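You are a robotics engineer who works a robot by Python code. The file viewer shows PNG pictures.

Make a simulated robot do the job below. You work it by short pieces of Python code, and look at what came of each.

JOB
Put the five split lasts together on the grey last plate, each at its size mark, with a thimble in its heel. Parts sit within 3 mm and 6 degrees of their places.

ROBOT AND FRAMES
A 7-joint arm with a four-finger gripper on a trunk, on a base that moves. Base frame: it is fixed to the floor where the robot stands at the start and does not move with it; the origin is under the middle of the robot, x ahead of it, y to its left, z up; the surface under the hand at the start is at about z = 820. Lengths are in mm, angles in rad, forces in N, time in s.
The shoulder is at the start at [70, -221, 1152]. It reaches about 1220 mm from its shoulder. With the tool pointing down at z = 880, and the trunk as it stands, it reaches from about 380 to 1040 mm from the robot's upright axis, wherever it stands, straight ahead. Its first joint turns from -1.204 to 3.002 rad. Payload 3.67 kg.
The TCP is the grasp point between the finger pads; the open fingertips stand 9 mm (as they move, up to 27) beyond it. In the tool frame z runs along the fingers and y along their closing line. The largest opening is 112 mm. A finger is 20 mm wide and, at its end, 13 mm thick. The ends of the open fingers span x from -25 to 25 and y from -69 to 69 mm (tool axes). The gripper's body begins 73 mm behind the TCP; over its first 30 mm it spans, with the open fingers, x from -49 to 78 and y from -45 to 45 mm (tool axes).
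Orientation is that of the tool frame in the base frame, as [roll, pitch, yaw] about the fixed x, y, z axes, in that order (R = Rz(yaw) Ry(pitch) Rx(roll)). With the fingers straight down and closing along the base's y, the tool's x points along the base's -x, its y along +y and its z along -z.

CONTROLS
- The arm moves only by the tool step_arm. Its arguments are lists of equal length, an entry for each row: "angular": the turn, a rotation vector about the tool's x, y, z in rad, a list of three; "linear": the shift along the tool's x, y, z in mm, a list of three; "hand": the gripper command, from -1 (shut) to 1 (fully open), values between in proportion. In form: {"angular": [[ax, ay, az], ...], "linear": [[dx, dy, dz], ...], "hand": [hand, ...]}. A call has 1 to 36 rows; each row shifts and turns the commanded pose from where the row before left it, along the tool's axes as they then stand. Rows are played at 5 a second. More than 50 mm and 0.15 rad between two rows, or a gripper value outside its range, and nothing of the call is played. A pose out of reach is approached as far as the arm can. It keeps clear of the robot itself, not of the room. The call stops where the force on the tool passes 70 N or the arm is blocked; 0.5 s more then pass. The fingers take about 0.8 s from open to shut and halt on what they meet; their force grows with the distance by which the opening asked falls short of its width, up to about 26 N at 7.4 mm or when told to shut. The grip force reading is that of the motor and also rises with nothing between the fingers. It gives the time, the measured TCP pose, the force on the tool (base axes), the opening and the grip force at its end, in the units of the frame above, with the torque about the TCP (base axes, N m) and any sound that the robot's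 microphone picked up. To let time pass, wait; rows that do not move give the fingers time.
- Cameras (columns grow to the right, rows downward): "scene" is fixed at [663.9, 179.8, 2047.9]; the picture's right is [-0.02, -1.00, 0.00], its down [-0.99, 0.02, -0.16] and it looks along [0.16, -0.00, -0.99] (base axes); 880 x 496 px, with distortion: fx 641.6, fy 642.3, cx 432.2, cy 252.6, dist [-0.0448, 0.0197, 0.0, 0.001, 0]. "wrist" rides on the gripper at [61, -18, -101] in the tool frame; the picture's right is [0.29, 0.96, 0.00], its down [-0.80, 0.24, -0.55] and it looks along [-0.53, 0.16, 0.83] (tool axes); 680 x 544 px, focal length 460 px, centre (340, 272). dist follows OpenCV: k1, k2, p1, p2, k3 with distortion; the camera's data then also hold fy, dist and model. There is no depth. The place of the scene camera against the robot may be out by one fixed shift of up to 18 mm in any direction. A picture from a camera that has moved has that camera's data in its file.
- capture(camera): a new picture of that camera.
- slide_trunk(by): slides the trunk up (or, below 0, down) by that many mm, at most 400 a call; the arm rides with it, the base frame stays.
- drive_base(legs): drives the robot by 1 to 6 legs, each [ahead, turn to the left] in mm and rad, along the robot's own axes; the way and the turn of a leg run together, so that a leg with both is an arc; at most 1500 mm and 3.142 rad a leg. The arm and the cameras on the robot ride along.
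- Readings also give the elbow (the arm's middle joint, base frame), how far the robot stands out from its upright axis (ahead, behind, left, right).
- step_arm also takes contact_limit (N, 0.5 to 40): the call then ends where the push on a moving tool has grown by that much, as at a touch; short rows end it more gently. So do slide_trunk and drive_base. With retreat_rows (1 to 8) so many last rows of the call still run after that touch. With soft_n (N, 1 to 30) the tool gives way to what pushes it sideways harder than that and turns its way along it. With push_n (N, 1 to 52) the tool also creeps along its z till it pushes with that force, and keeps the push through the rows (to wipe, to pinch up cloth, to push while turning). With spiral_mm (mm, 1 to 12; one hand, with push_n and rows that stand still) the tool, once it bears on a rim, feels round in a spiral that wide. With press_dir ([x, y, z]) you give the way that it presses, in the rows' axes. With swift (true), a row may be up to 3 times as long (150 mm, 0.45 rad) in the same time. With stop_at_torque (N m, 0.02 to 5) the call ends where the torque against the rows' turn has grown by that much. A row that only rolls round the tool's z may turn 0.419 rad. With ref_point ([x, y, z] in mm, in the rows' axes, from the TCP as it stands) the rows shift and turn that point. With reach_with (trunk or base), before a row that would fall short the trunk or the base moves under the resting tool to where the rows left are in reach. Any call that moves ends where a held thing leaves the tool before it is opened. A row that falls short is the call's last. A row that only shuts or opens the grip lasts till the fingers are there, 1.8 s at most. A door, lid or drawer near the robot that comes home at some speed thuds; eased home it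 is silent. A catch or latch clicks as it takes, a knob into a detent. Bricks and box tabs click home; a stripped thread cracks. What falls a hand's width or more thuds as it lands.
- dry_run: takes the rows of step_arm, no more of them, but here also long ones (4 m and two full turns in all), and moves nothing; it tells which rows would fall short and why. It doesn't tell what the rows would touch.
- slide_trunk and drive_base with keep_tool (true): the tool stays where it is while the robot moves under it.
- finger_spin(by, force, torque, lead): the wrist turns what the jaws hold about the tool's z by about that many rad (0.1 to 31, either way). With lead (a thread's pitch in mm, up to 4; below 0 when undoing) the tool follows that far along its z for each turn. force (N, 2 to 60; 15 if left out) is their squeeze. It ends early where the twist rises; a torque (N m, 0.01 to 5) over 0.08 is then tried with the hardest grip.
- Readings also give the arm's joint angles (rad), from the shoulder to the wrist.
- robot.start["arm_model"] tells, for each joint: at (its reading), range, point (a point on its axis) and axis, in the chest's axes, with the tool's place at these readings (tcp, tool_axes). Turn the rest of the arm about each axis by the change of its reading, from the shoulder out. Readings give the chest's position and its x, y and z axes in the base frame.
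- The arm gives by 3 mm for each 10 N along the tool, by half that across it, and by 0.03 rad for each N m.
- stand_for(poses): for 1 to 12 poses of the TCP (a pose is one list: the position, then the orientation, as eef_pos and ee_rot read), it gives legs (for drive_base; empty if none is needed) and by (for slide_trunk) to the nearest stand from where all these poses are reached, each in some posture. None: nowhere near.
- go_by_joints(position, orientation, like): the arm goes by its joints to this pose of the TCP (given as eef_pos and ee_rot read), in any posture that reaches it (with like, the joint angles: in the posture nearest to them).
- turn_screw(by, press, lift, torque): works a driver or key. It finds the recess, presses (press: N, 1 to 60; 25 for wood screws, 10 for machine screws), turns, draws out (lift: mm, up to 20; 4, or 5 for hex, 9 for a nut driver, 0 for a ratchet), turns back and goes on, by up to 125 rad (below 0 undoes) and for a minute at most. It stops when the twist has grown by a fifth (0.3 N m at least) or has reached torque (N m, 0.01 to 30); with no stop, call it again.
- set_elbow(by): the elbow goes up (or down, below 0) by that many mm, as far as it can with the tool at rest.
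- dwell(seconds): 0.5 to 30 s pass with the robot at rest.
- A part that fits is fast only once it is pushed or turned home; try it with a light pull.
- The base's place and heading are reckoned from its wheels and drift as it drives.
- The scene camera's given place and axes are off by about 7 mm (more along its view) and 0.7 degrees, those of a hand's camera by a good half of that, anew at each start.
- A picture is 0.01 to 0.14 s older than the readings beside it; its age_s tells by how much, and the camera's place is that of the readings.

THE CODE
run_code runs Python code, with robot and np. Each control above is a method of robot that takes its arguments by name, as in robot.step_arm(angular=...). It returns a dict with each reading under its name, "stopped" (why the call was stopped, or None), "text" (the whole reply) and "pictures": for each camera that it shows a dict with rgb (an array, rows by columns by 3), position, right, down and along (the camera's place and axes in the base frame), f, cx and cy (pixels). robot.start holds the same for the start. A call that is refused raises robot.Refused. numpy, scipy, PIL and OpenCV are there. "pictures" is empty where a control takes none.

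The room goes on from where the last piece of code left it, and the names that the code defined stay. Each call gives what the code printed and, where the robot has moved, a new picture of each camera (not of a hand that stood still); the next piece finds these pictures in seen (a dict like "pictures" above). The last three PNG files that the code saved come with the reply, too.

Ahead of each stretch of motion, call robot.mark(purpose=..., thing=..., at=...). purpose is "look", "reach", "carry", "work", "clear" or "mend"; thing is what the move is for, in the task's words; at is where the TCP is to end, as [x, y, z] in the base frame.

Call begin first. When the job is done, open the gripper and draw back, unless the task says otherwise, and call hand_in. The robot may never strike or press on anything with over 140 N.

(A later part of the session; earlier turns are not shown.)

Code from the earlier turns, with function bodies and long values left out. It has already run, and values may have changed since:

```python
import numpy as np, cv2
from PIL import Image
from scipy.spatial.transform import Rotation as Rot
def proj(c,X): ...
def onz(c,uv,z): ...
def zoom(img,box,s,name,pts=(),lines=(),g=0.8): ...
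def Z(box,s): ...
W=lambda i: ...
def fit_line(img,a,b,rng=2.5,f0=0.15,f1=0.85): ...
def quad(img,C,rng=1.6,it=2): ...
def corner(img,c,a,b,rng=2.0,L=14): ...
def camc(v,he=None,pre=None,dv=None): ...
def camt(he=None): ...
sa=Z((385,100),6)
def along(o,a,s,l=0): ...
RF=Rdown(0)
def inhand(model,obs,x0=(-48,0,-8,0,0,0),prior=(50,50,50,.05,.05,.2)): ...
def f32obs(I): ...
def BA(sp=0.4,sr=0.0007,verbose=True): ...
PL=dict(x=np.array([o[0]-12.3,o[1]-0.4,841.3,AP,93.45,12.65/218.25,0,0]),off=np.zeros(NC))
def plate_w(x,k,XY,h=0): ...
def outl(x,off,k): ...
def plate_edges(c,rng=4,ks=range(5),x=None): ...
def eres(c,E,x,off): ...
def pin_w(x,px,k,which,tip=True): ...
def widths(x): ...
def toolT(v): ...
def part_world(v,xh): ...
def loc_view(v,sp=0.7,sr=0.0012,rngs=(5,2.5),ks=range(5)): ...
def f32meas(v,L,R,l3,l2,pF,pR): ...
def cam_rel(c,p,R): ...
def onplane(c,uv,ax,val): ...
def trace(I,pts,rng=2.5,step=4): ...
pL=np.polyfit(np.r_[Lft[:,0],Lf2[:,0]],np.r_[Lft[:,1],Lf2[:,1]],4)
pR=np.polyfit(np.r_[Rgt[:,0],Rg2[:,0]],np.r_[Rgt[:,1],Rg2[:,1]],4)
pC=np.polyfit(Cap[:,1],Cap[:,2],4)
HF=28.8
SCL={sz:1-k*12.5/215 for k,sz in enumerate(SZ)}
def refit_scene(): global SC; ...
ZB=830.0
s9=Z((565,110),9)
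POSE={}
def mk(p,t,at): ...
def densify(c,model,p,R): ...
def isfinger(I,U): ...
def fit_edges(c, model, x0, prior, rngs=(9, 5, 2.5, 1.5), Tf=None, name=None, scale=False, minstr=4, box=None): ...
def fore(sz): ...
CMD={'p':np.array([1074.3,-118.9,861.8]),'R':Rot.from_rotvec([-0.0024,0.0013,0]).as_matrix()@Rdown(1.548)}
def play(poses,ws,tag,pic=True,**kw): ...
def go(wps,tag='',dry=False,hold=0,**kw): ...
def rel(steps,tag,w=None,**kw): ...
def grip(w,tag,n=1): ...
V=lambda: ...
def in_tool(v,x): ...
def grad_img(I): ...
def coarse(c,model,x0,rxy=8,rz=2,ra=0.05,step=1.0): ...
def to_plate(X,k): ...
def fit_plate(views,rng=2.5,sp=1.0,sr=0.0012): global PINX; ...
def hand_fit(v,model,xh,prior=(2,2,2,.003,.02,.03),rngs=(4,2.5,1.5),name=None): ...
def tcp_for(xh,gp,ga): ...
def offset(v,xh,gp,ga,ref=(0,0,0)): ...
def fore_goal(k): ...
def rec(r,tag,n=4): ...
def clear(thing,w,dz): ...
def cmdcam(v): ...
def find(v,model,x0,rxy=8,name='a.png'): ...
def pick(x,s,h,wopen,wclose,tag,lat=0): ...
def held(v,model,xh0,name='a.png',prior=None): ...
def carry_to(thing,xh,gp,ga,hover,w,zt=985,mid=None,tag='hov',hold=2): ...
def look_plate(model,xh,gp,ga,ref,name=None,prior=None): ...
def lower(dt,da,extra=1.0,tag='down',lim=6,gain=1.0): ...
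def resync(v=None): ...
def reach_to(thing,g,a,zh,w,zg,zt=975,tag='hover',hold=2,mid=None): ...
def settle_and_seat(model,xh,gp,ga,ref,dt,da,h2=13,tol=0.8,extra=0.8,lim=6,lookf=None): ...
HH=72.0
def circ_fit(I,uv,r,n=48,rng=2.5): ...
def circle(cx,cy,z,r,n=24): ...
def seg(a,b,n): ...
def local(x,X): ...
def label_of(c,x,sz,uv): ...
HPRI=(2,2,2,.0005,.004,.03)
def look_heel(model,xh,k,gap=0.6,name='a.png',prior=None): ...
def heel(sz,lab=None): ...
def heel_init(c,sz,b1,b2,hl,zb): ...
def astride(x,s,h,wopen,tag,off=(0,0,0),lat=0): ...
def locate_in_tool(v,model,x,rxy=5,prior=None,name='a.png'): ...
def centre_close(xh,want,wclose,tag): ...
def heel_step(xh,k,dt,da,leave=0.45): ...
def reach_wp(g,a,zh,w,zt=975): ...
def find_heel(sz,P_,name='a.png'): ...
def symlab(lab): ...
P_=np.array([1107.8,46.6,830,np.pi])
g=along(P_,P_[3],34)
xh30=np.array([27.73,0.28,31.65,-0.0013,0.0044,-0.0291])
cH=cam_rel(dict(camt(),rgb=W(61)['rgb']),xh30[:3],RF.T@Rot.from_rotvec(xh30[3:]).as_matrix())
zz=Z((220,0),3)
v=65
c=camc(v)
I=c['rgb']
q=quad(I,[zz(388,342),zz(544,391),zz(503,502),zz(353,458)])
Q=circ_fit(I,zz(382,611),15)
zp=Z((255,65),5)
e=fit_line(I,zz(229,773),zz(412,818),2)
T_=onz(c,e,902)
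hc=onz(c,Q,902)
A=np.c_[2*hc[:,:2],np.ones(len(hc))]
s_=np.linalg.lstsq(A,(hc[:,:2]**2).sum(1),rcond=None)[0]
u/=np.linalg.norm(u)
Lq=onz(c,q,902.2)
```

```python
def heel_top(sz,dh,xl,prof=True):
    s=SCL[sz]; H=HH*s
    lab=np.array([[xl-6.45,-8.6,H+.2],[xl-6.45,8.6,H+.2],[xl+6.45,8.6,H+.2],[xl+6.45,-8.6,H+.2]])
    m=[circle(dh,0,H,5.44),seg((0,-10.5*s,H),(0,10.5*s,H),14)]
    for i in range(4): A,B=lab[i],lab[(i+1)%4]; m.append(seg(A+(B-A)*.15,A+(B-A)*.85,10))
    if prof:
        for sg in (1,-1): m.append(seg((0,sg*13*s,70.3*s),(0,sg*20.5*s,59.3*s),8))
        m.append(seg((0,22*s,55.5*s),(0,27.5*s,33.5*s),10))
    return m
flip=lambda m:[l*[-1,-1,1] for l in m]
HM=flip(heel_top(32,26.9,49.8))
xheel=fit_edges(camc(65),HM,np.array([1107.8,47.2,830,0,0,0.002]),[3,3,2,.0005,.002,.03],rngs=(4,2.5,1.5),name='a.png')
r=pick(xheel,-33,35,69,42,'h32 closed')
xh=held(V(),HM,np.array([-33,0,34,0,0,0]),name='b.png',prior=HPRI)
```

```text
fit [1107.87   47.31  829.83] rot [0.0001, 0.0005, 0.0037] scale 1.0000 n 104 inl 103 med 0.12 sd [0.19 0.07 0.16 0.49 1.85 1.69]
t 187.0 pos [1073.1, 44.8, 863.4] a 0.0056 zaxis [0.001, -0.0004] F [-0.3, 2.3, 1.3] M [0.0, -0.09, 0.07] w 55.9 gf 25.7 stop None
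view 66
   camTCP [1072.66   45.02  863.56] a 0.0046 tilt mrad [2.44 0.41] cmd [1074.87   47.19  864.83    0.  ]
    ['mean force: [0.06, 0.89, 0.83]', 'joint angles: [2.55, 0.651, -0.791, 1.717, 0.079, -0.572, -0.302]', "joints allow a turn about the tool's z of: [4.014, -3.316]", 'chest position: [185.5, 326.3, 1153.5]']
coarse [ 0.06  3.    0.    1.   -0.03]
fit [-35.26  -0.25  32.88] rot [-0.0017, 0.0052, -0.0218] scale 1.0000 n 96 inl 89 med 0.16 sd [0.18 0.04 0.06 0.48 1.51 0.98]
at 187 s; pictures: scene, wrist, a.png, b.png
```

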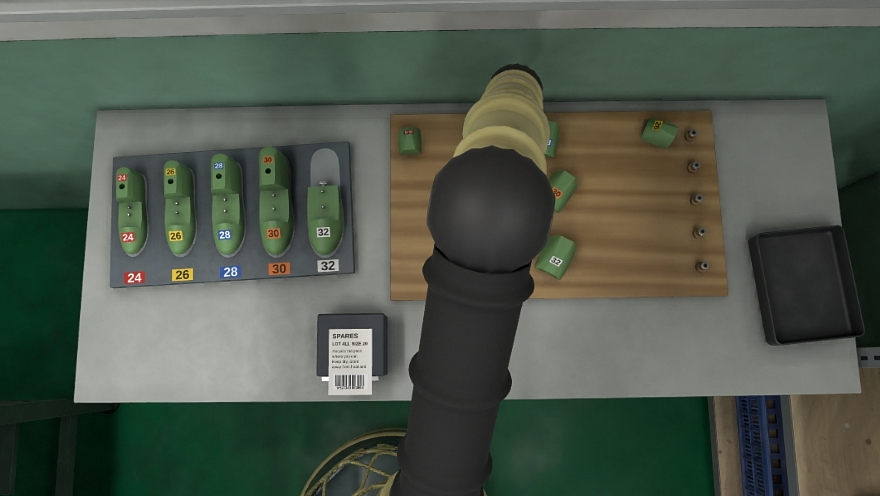

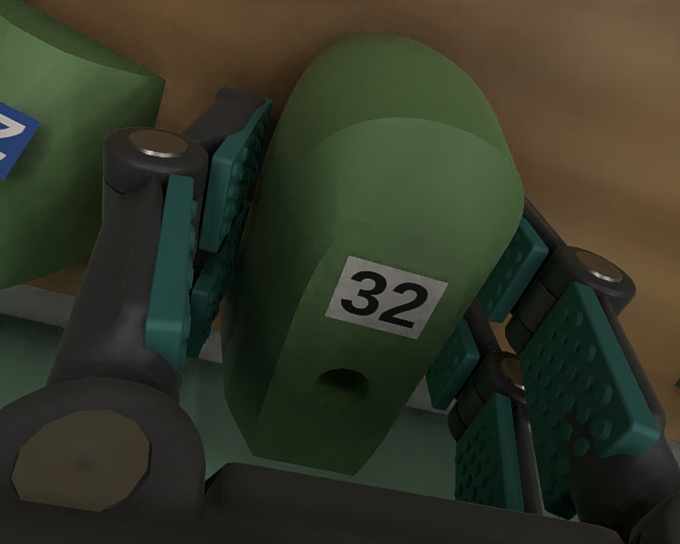

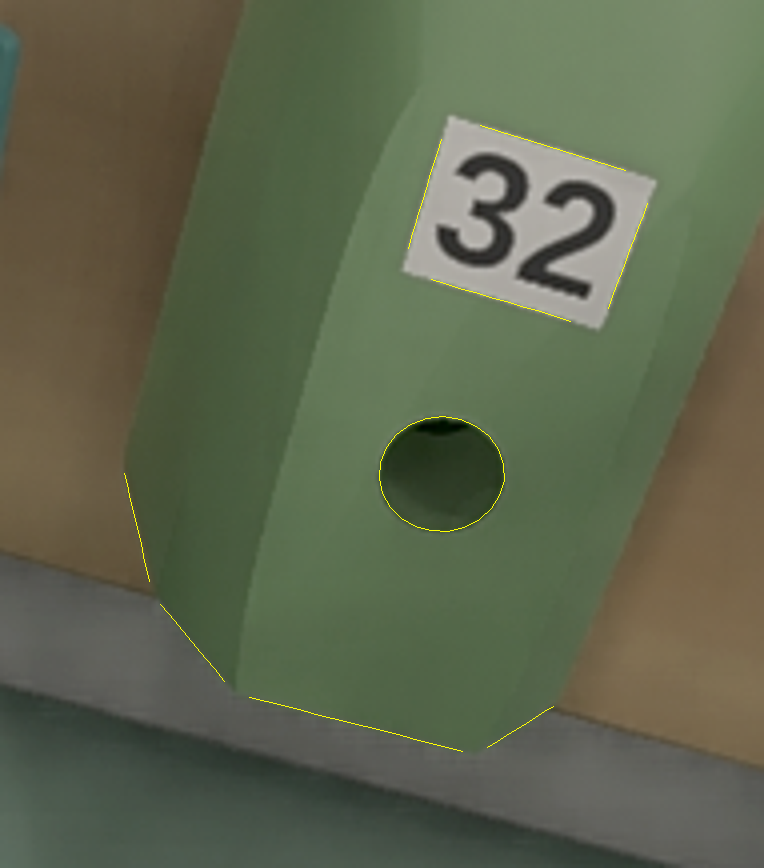

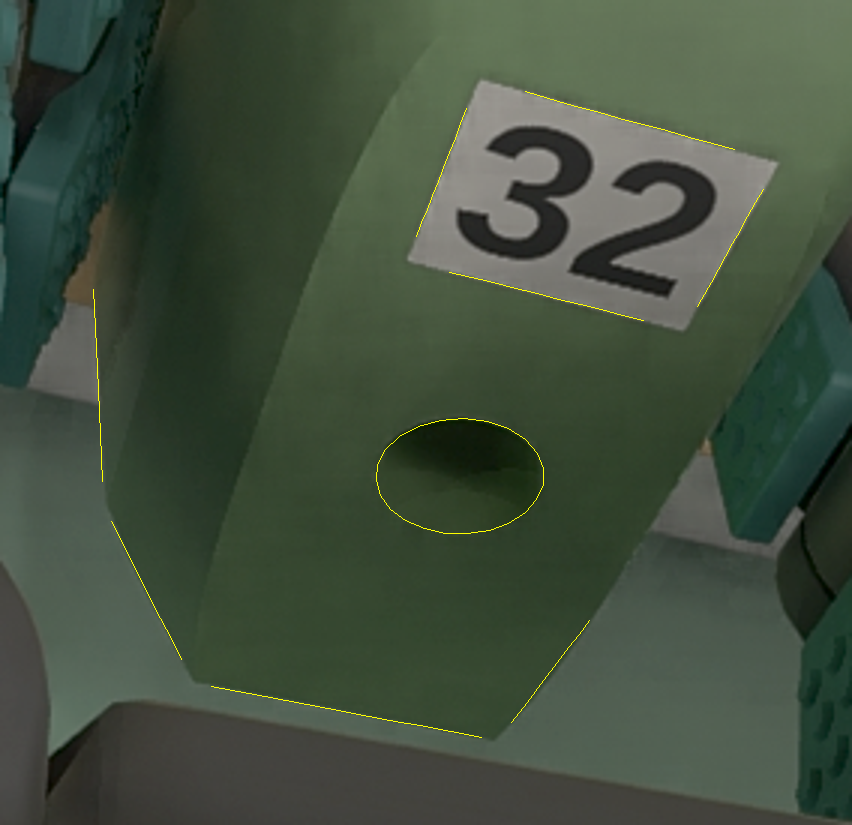

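```python
gp,ga=fore_goal(0); gp=gp+[2.0,0,0]; t,a=tcp_for(xh,gp,ga+np.pi); print(t,a)
w=42; p=CMD['p']
wp=[(p[0]-3,p[1]+2,950,0.02,w),(1010,170,985,1.3,w),(1015,330,980,2.7,w),(t[0],t[1]-4,955,a-0.02,w),(t[0],t[1],t[2]+50,a,w),(t[0],t[1],t[2]+37,a,w)]
go(wp,dry=True,blend=45,acc=13)
```

```text
[1032.25  388.67  872.37] 3.186687782457928
28 every row is in reach
at 187 s; pictures: scene, wrist
```

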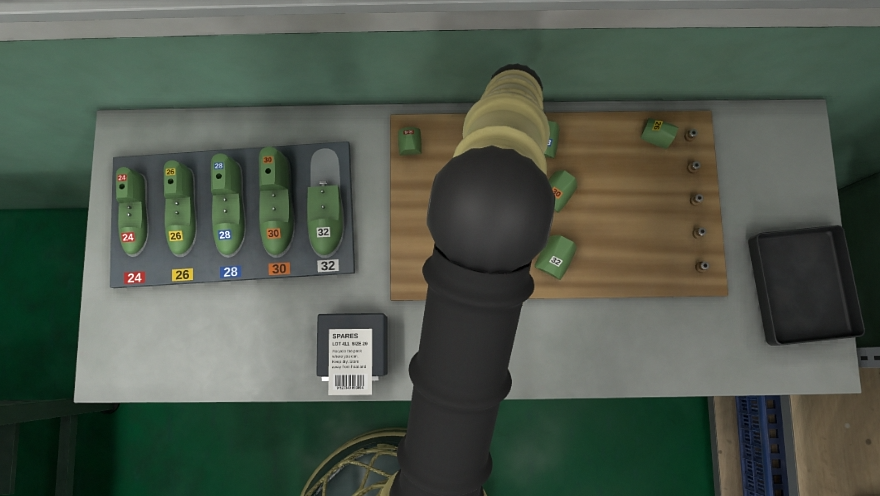

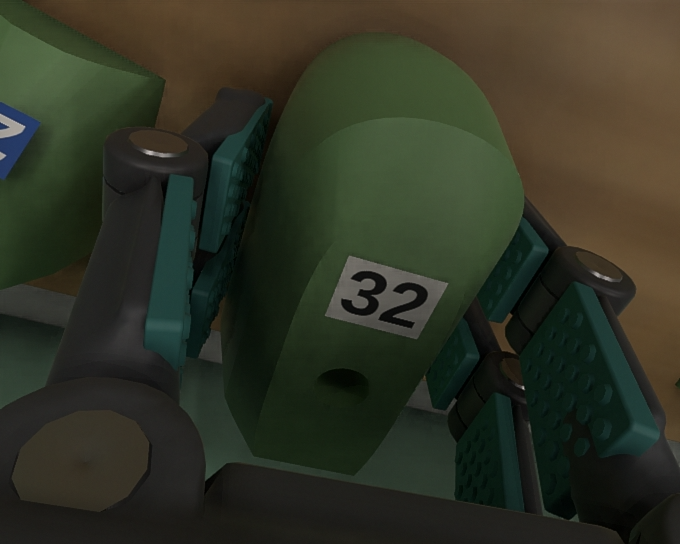

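```python
mk('carry','heel of last 32',t)
r=go(wp,'h32 hov',blend=45,acc=13,hold=3)
v=V(); E=loc_view(v,sp=2,rngs=(8,4,2)); xh=hand_fit(v,HM,xh,HPRI)
gp,ga=fore_goal(0); Rg=Rot.from_euler('z',ga).as_matrix()
zoom(W(v)['rgb'],(0,0,680,544),2,'a.png',pts=E[:,2:4] if E is not None else (),lines=[proj(camc(v),l@Rg.T+gp) for l in fore(32)],g=0.6)
```

```text
t 193.3 pos [1031.5, 385.9, 907.0] a -3.0996 zaxis [0.002, 0.0007] F [-0.1, 0.2, -2.6] M [0.04, 0.02, -0.01] w 55.9 gf 25.9 stop None
view 67
   camTCP [1033.11  386.04  906.91] a -3.0995 tilt mrad [ 4.79 -0.06] cmd [1032.25  388.67  909.37   -3.1 ]
    ['mean force: [-0.01, -0.33, -2.54]', 'joint angles: [2.566, 0.771, -0.017, 1.829, -0.92, -0.808, -2.208]', "joints allow a turn about the tool's z of: [6.283, -0.873]", 'chest position: [185.6, 326.1, 1152.0]']
loc 67 24 dv [0.26 0.37 0.19] [ 0.03  0.05 -0.21] med px 0.17 sd [0.1  0.1  0.34]
fit [-35.19  -0.26  32.85] rot [-0.0014, 0.0055, -0.0219] scale 1.0000 n 104 inl 97 med 0.13 sd [0.18 0.04 0.06 0.48 1.5  0.97]
at 193 s; pictures: scene, wrist, a.png
```

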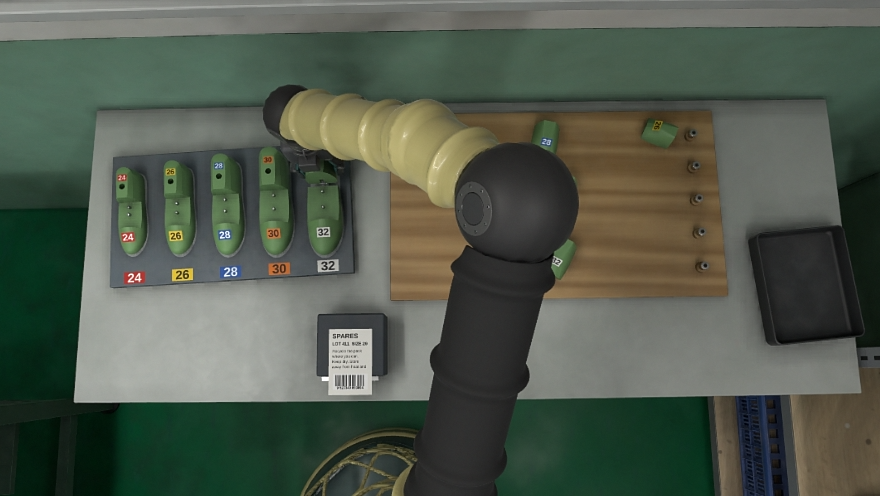

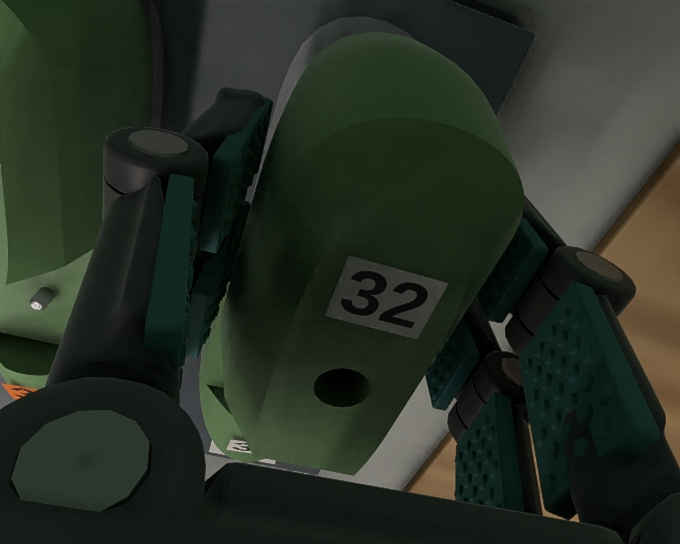

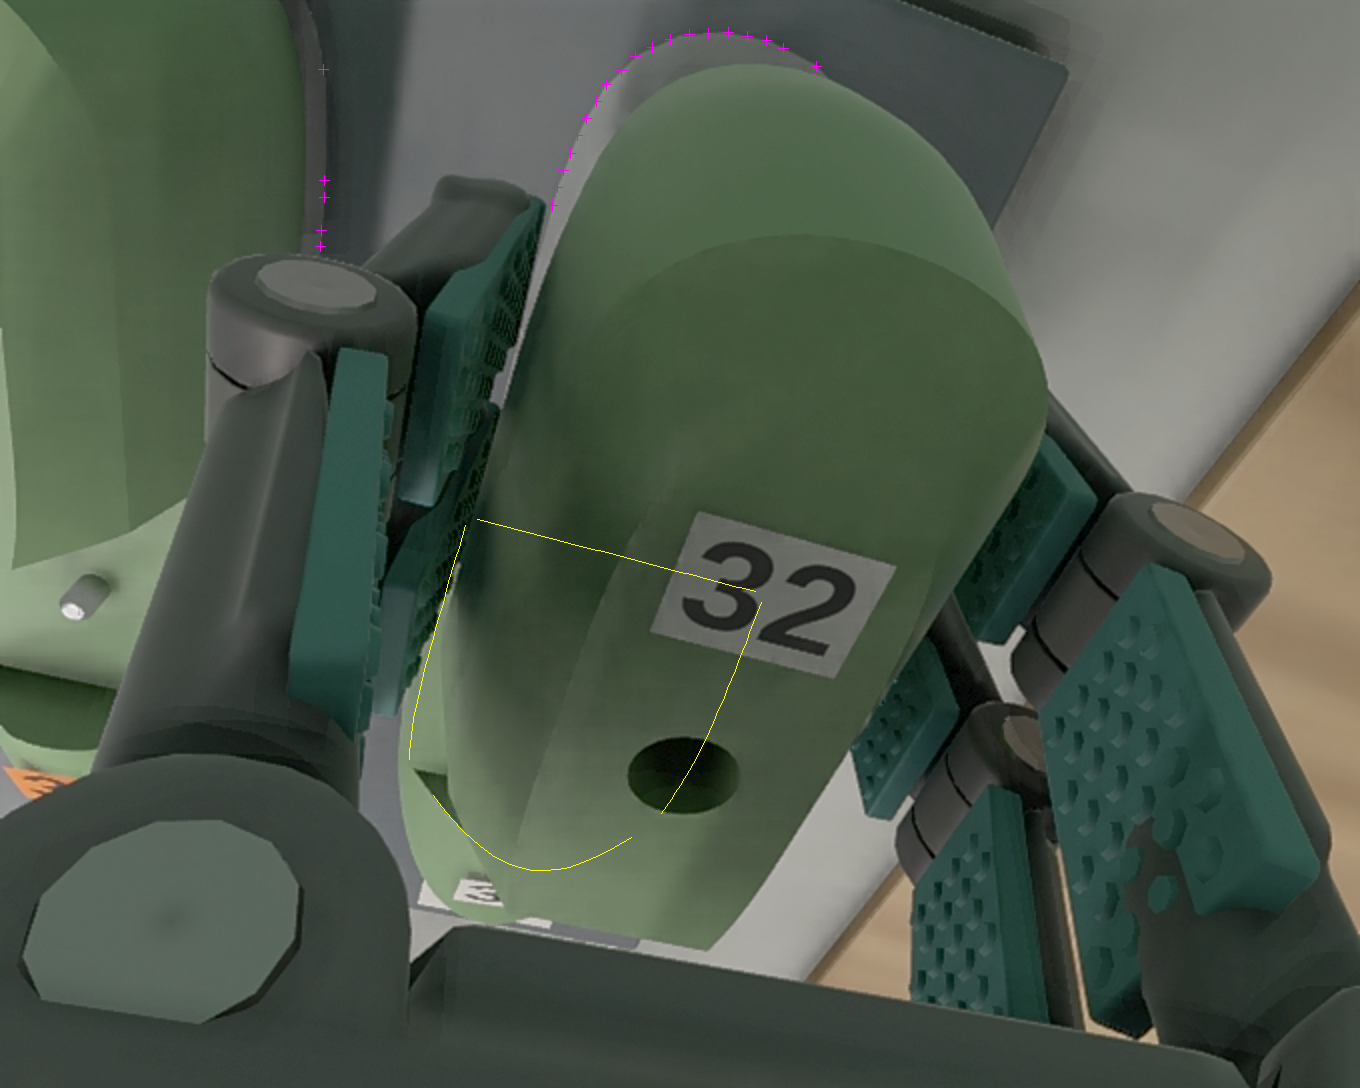

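```python
f32p=plate_w(PL['x'],0,[23.84,0.75])[0]; f32a=0.0218
def look_h32(xh,name='a.png',prior=HPRI):
    v=V(); E=loc_view(v,sp=2,rngs=(8,4,2)); xh=hand_fit(v,HM,xh,prior)
    g=np.r_[along(f32p,f32a,0.6),f32p[2]]; dt,da=offset(v,xh,g,f32a+np.pi,(-5,0,0))
    Rg=Rot.from_euler('z',f32a).as_matrix(); Ls=[proj(camc(v),l@Rg.T+f32p) for l in fore(32)[1:]+[seg((-67.7,-27,HF),(-67.7,27,HF),5)]]
    a_=zoom(W(v)['rgb'],(180,270,290,470),4,None,lines=Ls,g=.6); b_=zoom(W(v)['rgb'],(250,0,550,200),3,None,pts=E[:,2:4],g=.6)
    im=Image.new('RGB',(1340,800)); im.paste(a_,(0,0)); im.paste(b_,(440,0)); im.save(name)
    return xh,dt,da
xh,dt,da=look_h32(xh)
```

```text
loc 67 24 dv [0.26 0.37 0.19] [ 0.03  0.05 -0.21] med px 0.17 sd [0.1  0.1  0.34]
fit [-35.19  -0.25  32.85] rot [-0.0012, 0.0055, -0.022] scale 1.0000 n 104 inl 97 med 0.13 sd [0.18 0.04 0.06 0.48 1.5  0.97]
needs [ -2.81   2.31 -34.65] da 0.0019 roll,pitch mrad [-1.14 10.24]
at 193 s; pictures: a.png
```

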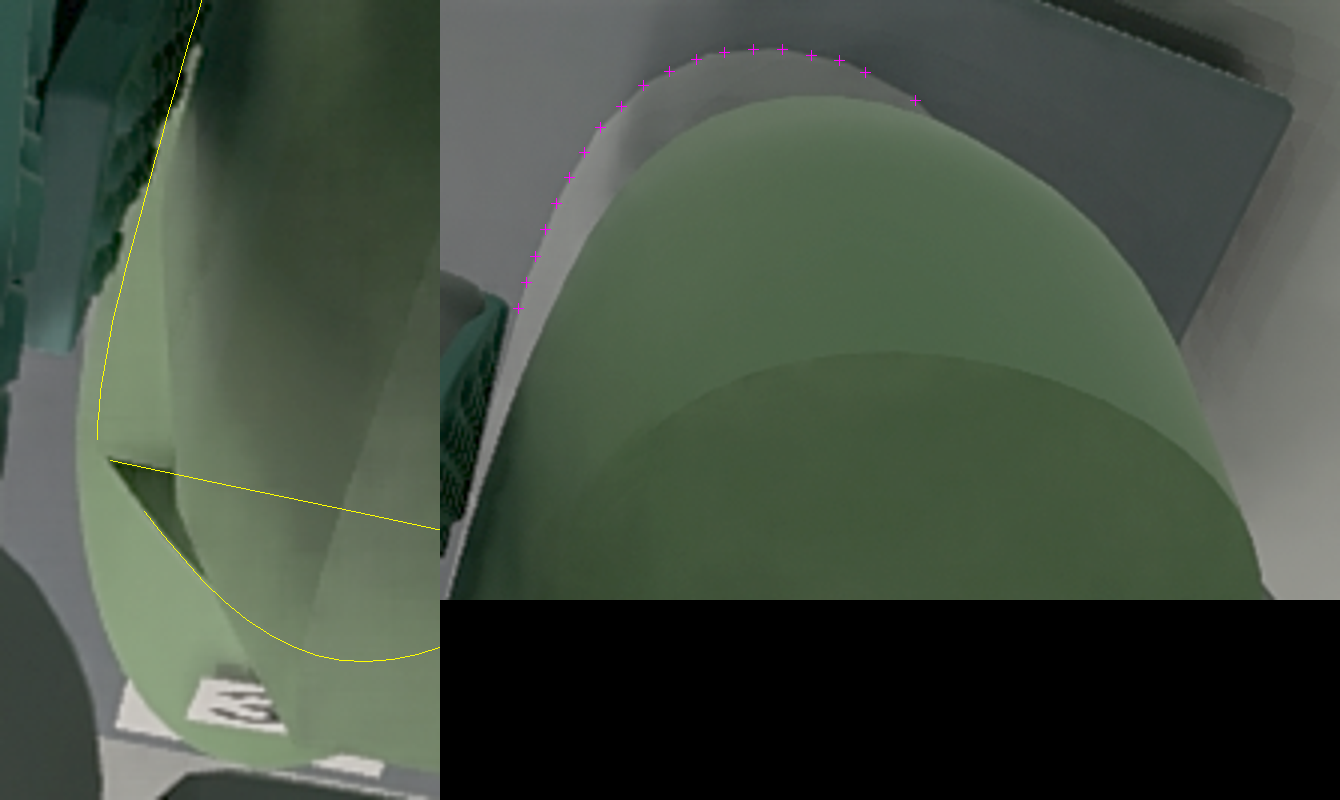

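```python
rel([(-1.9,2.0,-2.5,0.001,0,0.005),(0,0,-2.5,0),(0,0,-2.3,0),(0,0,0,0)],'hov2',contact_limit=5)
xh,dt,da=look_h32(xh)
```

```text
t 194.3 pos [1030.2, 388.5, 900.4] a -3.0996 zaxis [0.002, 0.0007] F [-0.3, -0.2, -3.3] M [0.01, -0.03, -0.02] w 55.9 gf 25.7 stop None
view 68
   camTCP [1029.55  388.08  900.48] a -3.1003 tilt mrad [3.38 0.82] cmd [1030.35  390.67  902.07   -3.1 ]
    ['joint angles: [2.553, 0.768, -0.016, 1.833, -0.923, -0.796, -2.199]', "joints allow a turn about the tool's z of: [6.283, -0.873]", 'chest position: [185.6, 326.1, 1152.0]']
loc 68 18 dv [ 1.9   0.25 -0.41] [ 0.   -0.03 -0.03] med px 0.20 sd [0.09 0.1  0.34]
fit [-35.19  -0.27  32.83] rot [-0.001, 0.0053, -0.0226] scale 1.0000 n 103 inl 95 med 0.14 sd [0.18 0.04 0.06 0.48 1.49 0.98]
needs [ -0.84   0.33 -27.67] da 0.0031 roll,pitch mrad [-1.81  8.71]
at 194 s; pictures: scene, wrist, a.png
```

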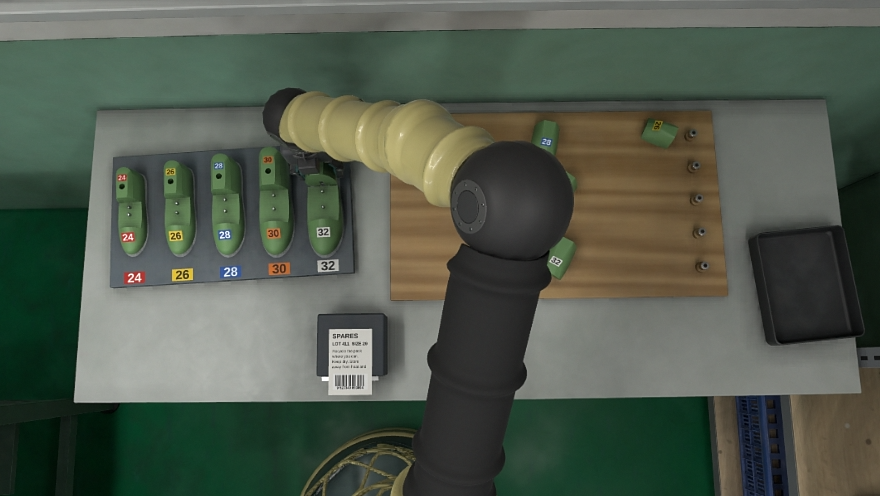

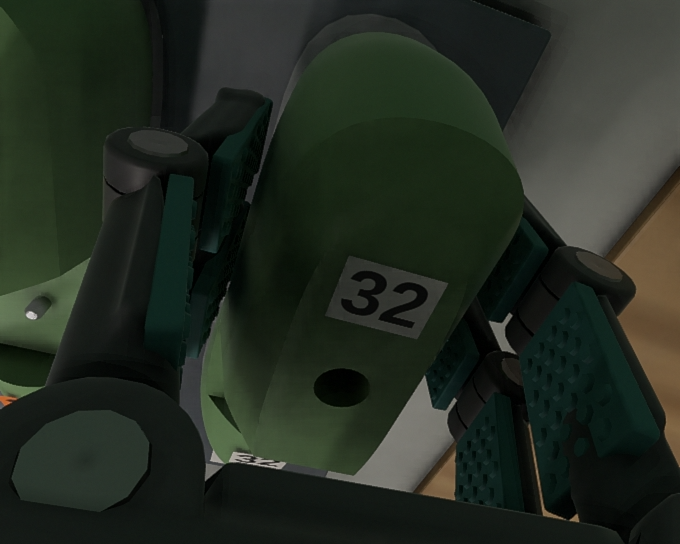

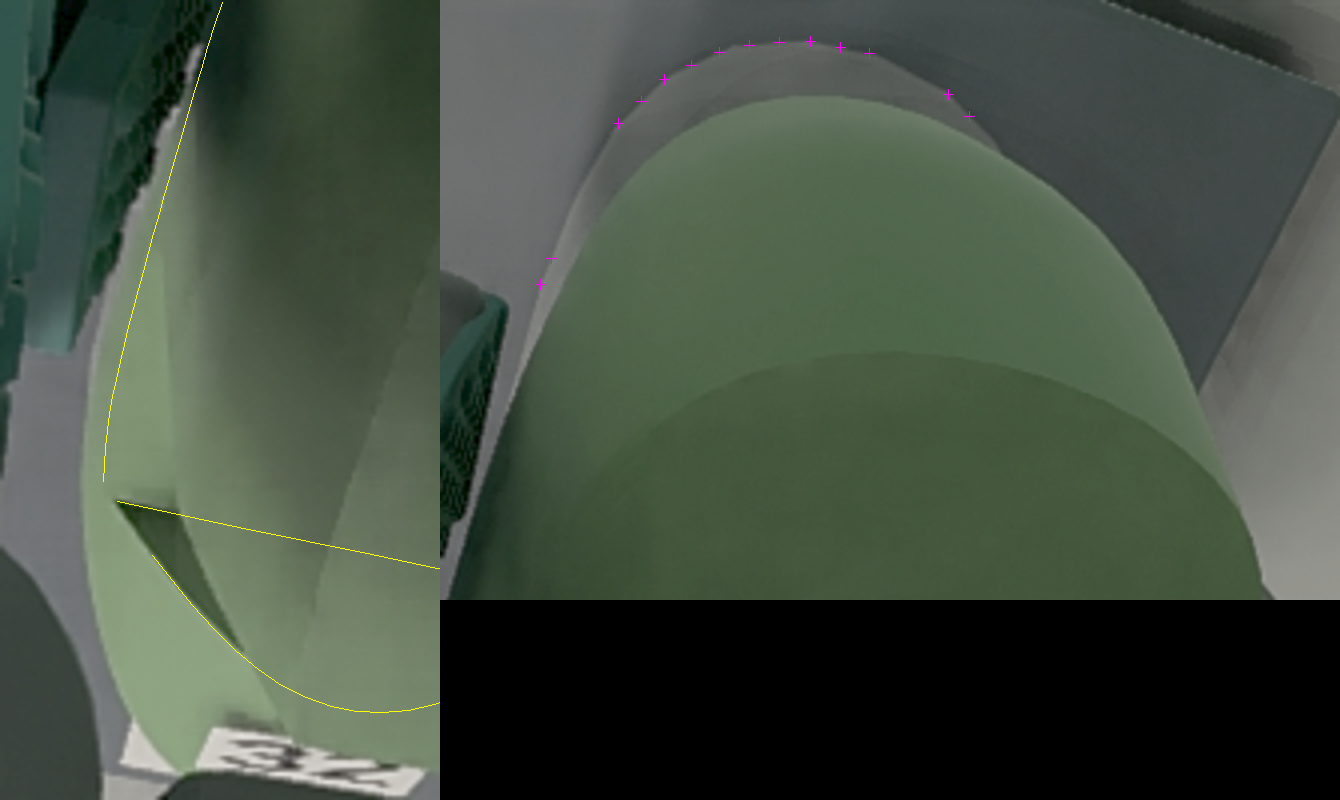

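```python
r=lower(dt,da,2.2,lim=7,gain=0.95); xh2,dt,da=look_h32(xh,prior=(2,2,2,.01,.05,.03))
```

```text
t 197.1 pos [1029.2, 388.6, 871.0] a -3.0896 zaxis [0.001, -0.0005] F [1.4, 0.1, -0.3] M [0.02, 0.06, -0.05] w 55.9 gf 25.6 stop stopped in row 10: the force on the tool changed by as much as was asked; the commanded pose now lies on the row's line, as far along as the tool got
view 69
   camTCP [1030.01  387.63  872.16] a -3.0913 tilt mrad [2.05 0.7 ] cmd [1029.54  391.08  872.2    -3.09]
    ['joint angles: [2.501, 0.768, -0.01, 1.827, -0.939, -0.75, -2.197]', "joints allow a turn about the tool's z of: [6.283, -0.873]", 'chest position: [185.5, 326.1, 1152.0]']
loc 69 12 dv [ 0.79  1.29 -0.53] [ 0.01 -0.03  0.02] med px 0.16 sd [0.19 0.11 1.39]
fit [-35.37  -0.01  32.84] rot [0.0025, 0.0026, -0.0239] scale 1.0000 n 103 inl 94 med 0.10 sd [0.2  0.1  0.06 1.83 1.67 1.29]
needs [0.01 0.3  0.75] da -0.0046 roll,pitch mrad [1.86 4.77]
at 197 s; pictures: scene, wrist, a.png
```

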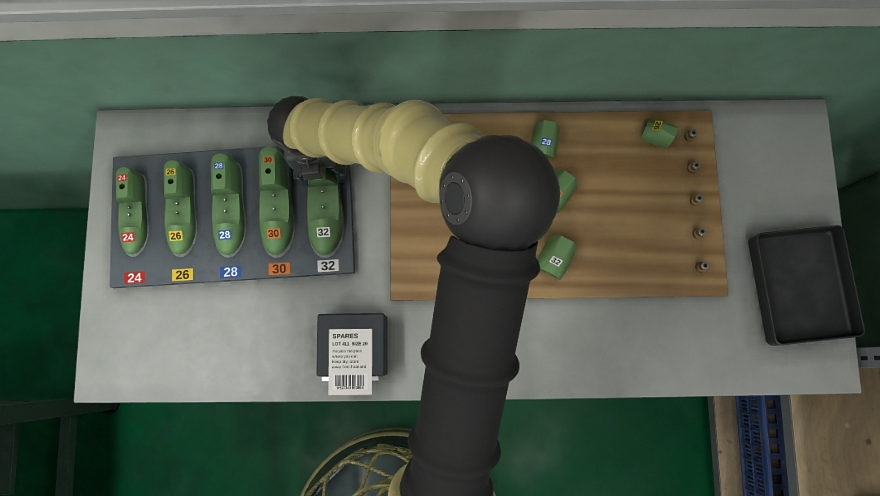

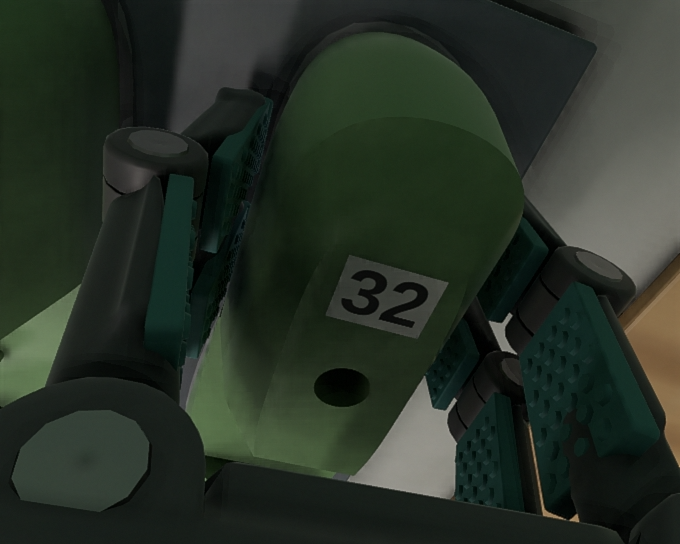

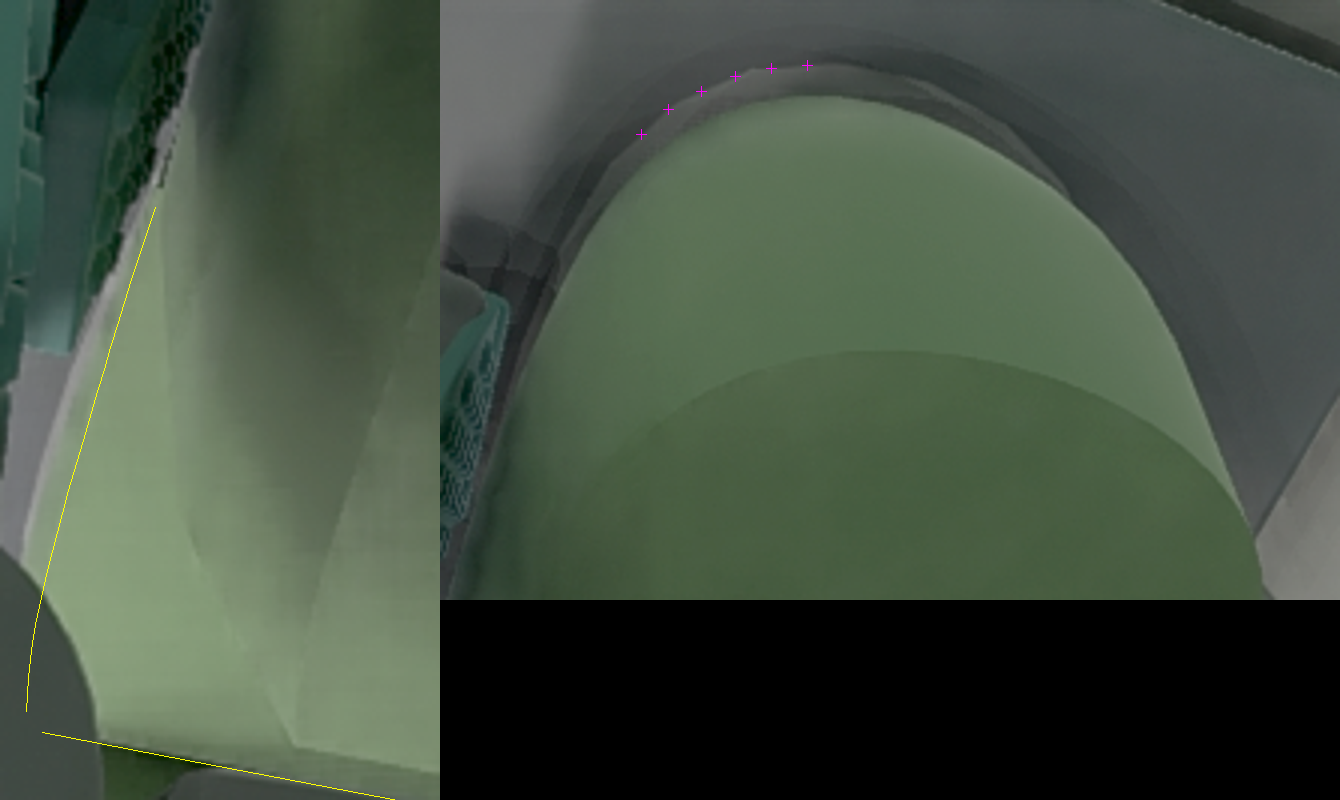

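```python
for n,sz,A,B in (('c32',32,sa(900,997),sa(1050,1078)),('c30',30,sa(910,582),sa(1040,672)),('c28',28,sa(868,322),sa(1012,348))):
    X=onz(SC,[A,B],ZB); d=X[0]-X[1]; a=np.arctan2(d[1],d[0])-np.pi/2; m=X.mean(0); o_=along(m,a,67*SCL[sz])
    POSE[n]=np.r_[o_,ZB,a]; print(n,POSE[n],np.linalg.norm(d)/SCL[sz])
X=onz(SC,[s9(690,245),s9(915,350),s9(758,75)],ZB); T_=onz(SC,[s9(990,243),s9(1020,160)],ZB+43.2*SCL[26]); print(X,T_)
d=X[1]-X[0]; POSE['c26']=np.r_[T_.mean(0)[:2],ZB,np.arctan2(d[1],d[0])]; print(POSE['c26'],np.linalg.norm(d))
resync()
clear('heel of last 32',68,72)
P_=POSE['c32']; g=along(P_,P_[3],-40)
go(reach_wp(g,P_[3],915,70),dry=True,blend=45,acc=13)
```

```text
c32 [876.44 -67.09 830.    -0.54] 53.4407804579274
c30 [1001.94  -80.2   830.     -0.67] 53.87492815567515
c28 [1108.38  -49.55  830.     -0.22] 53.93542040281537
[[1081.78 -236.31  830.  ]
 [1056.03 -283.41  830.  ]
 [1120.49 -255.07  830.  ]] [[1067.47 -288.33  865.67]
 [1085.8  -296.7   865.67]]
[1076.63 -292.51  830.     -2.07] 53.680237261551184
resync [ 1.26 -2.16 -0.53]
t 198.8 pos [1028.4, 387.4, 944.2] a -3.0896 zaxis [0.0009, 0.0016] F [-0.4, -0.1, 0.2] M [0.0, 0.01, 0.02] w 67.7 gf 0.0 stop None
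    ['joint angles: [2.63, 0.761, -0.026, 1.836, -0.89, -0.859, -2.231]', "joints allow a turn about the tool's z of: [6.283, -0.873]", 'chest position: [185.2, 326.2, 1152.0]']
31 every row is in reach
at 199 s; pictures: scene, wrist
```

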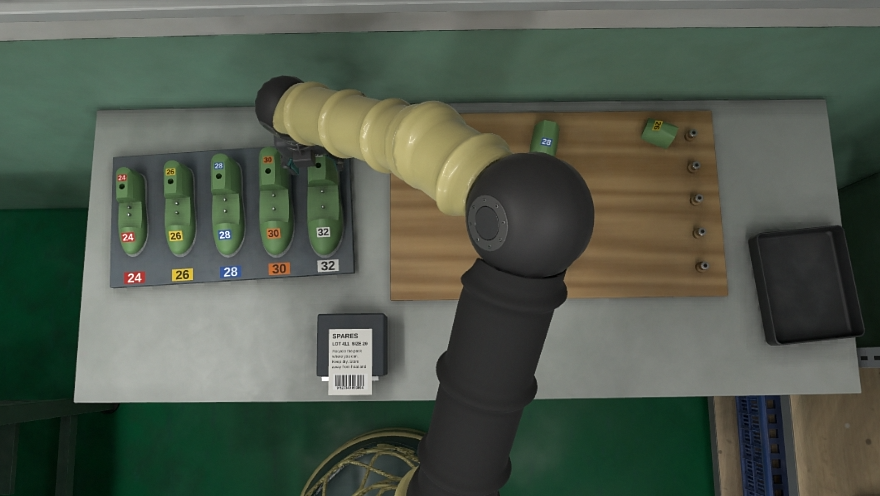

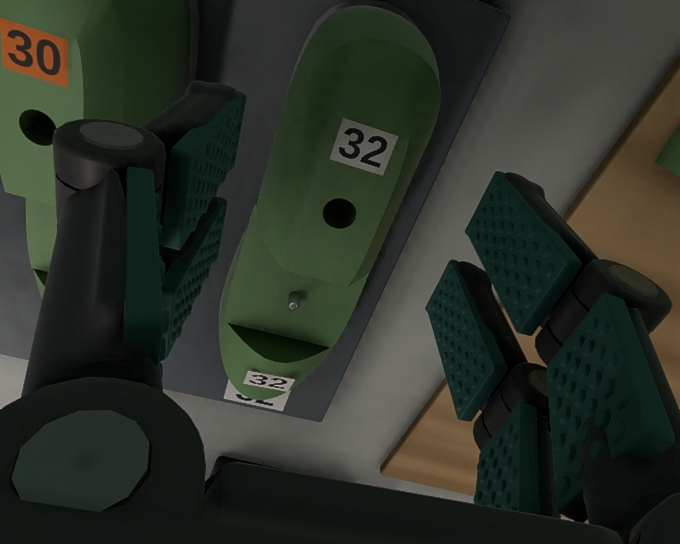

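```python
r=reach_to('instep block of last 32',g,P_[3],912,70,853,zt=975,hold=3)
zoom(W(V())['rgb'],(240,0,490,290),4,'a.png',g=0.6)
```

```text
t 205.7 pos [840.3, -48.5, 912.5] a -0.5396 zaxis [0.0035, -0.0039] F [-0.4, -0.5, 0.3] M [0.03, -0.02, -0.01] w 69.4 gf 0.1 stop None
view 71
   camTCP [840.03 -47.66 912.22] a -0.5398 tilt mrad [ 0.97 -4.06] cmd [842.17 -46.44 912.    -0.54]
    ['mean force: [0.33, -0.02, -0.12]', 'joint angles: [2.817, 0.501, -1.215, 2.194, 0.37, -0.391, -0.316]', "joints allow a turn about the tool's z of: [4.014, -2.967]", 'chest position: [185.2, 326.1, 1151.9]']
at 206 s; pictures: scene, wrist, a.png
```

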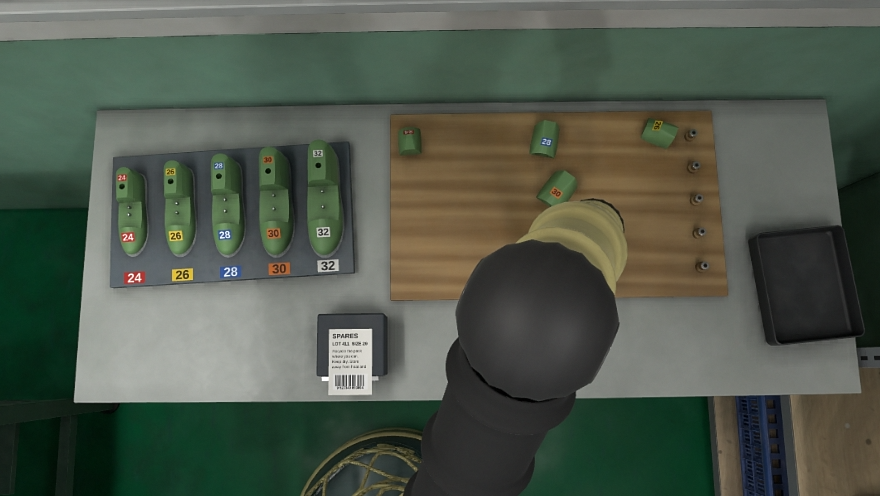

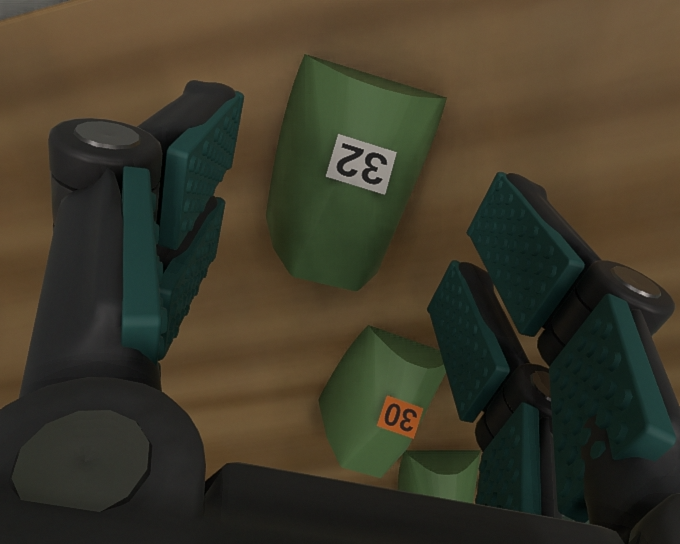

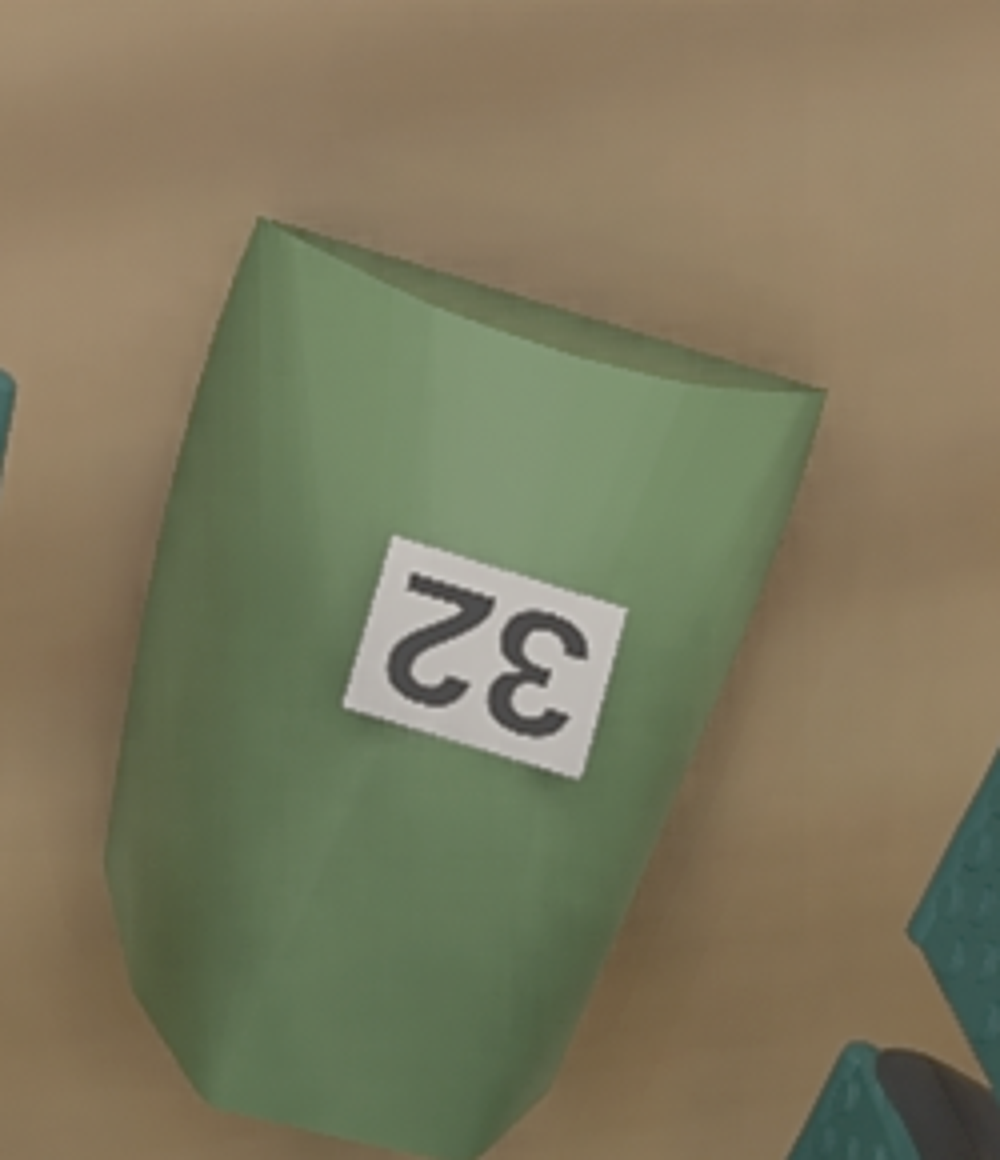

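```python
v=71; c=camc(v); I=c['rgb']; zz=Z((240,0),4)
FLc=corner(I,zz(259,217),zz(827,390),zz(215,330),1.5,16); FRc=corner(I,zz(827,390),zz(259,217),zz(790,510),1.5,16)
TRe=fit_line(I,zz(208,1103),zz(475,1163),2)
for zb in (829,830,831):
    X=onz(c,[FLc,FRc,zz(103,862)],zb); d=X[1]-X[0]; a=np.arctan2(d[1],d[0])-np.pi/2; Rz=Rot.from_euler('z',a).as_matrix(); m=(X[0]+X[1])/2
    print(zb,a,((X-m)@Rz)[:,:2].round(2).tolist(),((onz(c,TRe,zb+43.2)-m)@Rz)[:,:2].round(2).tolist(),((onz(c,[zz(133,988)],zb+29.1)-m)@Rz)[:,:2].round(2).tolist())
```

```text
829 -0.5254472594116235 [[0.0, -28.04], [-0.0, 28.04], [68.79, -29.4]] [[67.76, -13.78], [67.74, 12.1]] [[65.87, -22.93]]
830 -0.5254472594116242 [[-0.0, -27.88], [0.0, 27.88], [68.41, -29.24]] [[67.23, -13.72], [67.21, 11.97]] [[65.41, -22.81]]
831 -0.5254472594116231 [[-0.0, -27.73], [-0.0, 27.73], [68.04, -29.08]] [[66.7, -13.66], [66.68, 11.85]] [[64.96, -22.68]]
at 206 s; pictures: none, as the robot has not moved
```

```python
def cone(sz,rearview=False):
    s=SCL[sz]; xf=-(67.7*s-0.6); ys=np.linspace(-21,22,16); xs=np.linspace(-64,-3,22); Hc=43.2*s
    m=[seg((xf,-26*s,0),(xf,27*s,0),22),np.c_[np.full(16,xf),ys*s,(np.polyval(pC,ys)+0.3)*s],np.c_[xs,np.polyval(pL,xs),0*xs]*s,np.c_[xs[:8],np.polyval(pR,xs[:8]),0*xs[:8]]*s,
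       seg((0,-10.5*s,Hc),(0,10.5*s,Hc),14),seg((0,-13*s,41.5*s),(0,-20.5*s,30.5*s),8),seg((0,13*s,41.5*s),(0,20.5*s,30.5*s),8),seg((0,-22*s,26.7*s),(0,-27.5*s,4.7*s),8)]
    return m
def find_part(model,P_,name='a.png',rxy=7,ra=0.075):
    v=V(); c=camc(v); x=coarse(c,model,np.array([*P_[:2],830.5,0,0,P_[3]]),rxy=rxy,rz=3,ra=ra)
    return fit_edges(c,model,x,[3,3,2,.0005,.002,.05],rngs=(4,2.5,1.5),name=name)
CM=cone(32); xc=find_part(CM,np.array([876.4,-67.1,830,-0.525]))
```

```text
coarse [ 0.06  0.    2.   -1.    0.  ]
fit [876.01 -65.16 830.02] rot [0.0, 0.0012, -0.5321] scale 1.0000 n 106 inl 92 med 0.32 sd [0.05 0.05 0.13 0.5  1.7  1.36]
at 206 s; pictures: a.png
```

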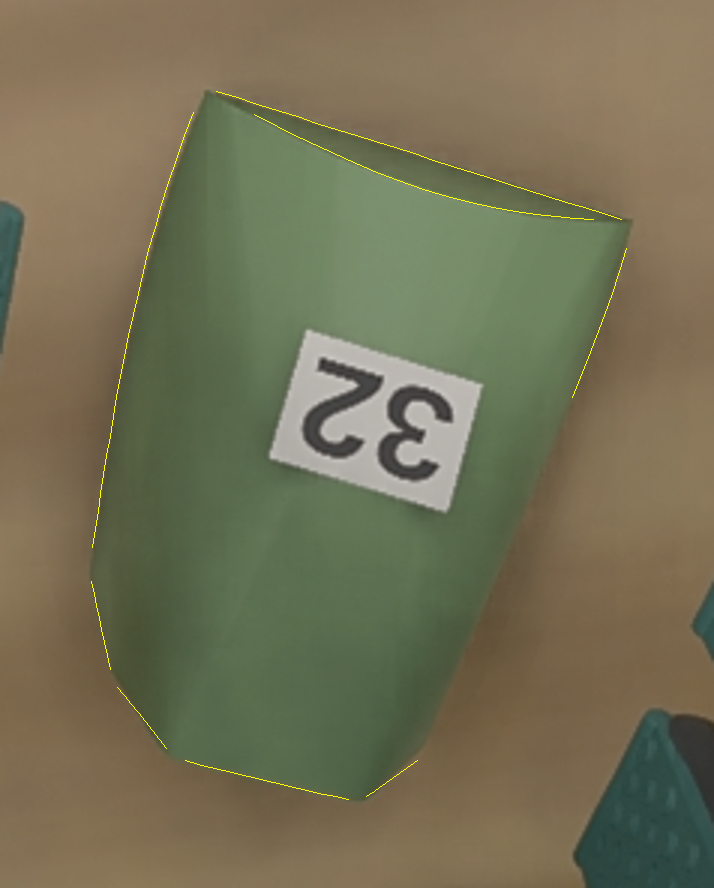

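```python
xc[5]=-0.528
r=pick(xc,-29,27.5,70,40,'c32 closed')
CPRI=(2,2,2,.01,.03,.03)
xh=held(V(),CM,np.array([-29,0,25.5,0,0,0]),name='a.png',prior=CPRI)
```

```text
t 207.6 pos [848.8, -50.7, 856.7] a -0.5306 zaxis [0.0037, -0.0015] F [0.1, 1.2, 0.5] M [0.03, -0.03, 0.03] w 56.3 gf 26.5 stop None
view 72
   camTCP [847.85 -50.11 856.89] a -0.5287 tilt mrad [ 2.41 -2.38] cmd [850.96 -50.54 857.52  -0.53]
    ['mean force: [-0.01, 0.34, 0.39]', 'joint angles: [2.786, 0.616, -1.169, 2.162, 0.37, -0.302, -0.325]', "joints allow a turn about the tool's z of: [4.014, -3.142]", 'chest position: [185.2, 326.0, 1151.9]']
coarse [ 0.06  2.   -1.   -1.    0.  ]
fit [-30.75   0.34  26.22] rot [0.0047, 0.0105, 0.0069] scale 1.0000 n 106 inl 73 med 0.35 sd [0.04 0.05 0.08 2.72 2.27 1.24]
at 208 s; pictures: scene, wrist, a.png
```

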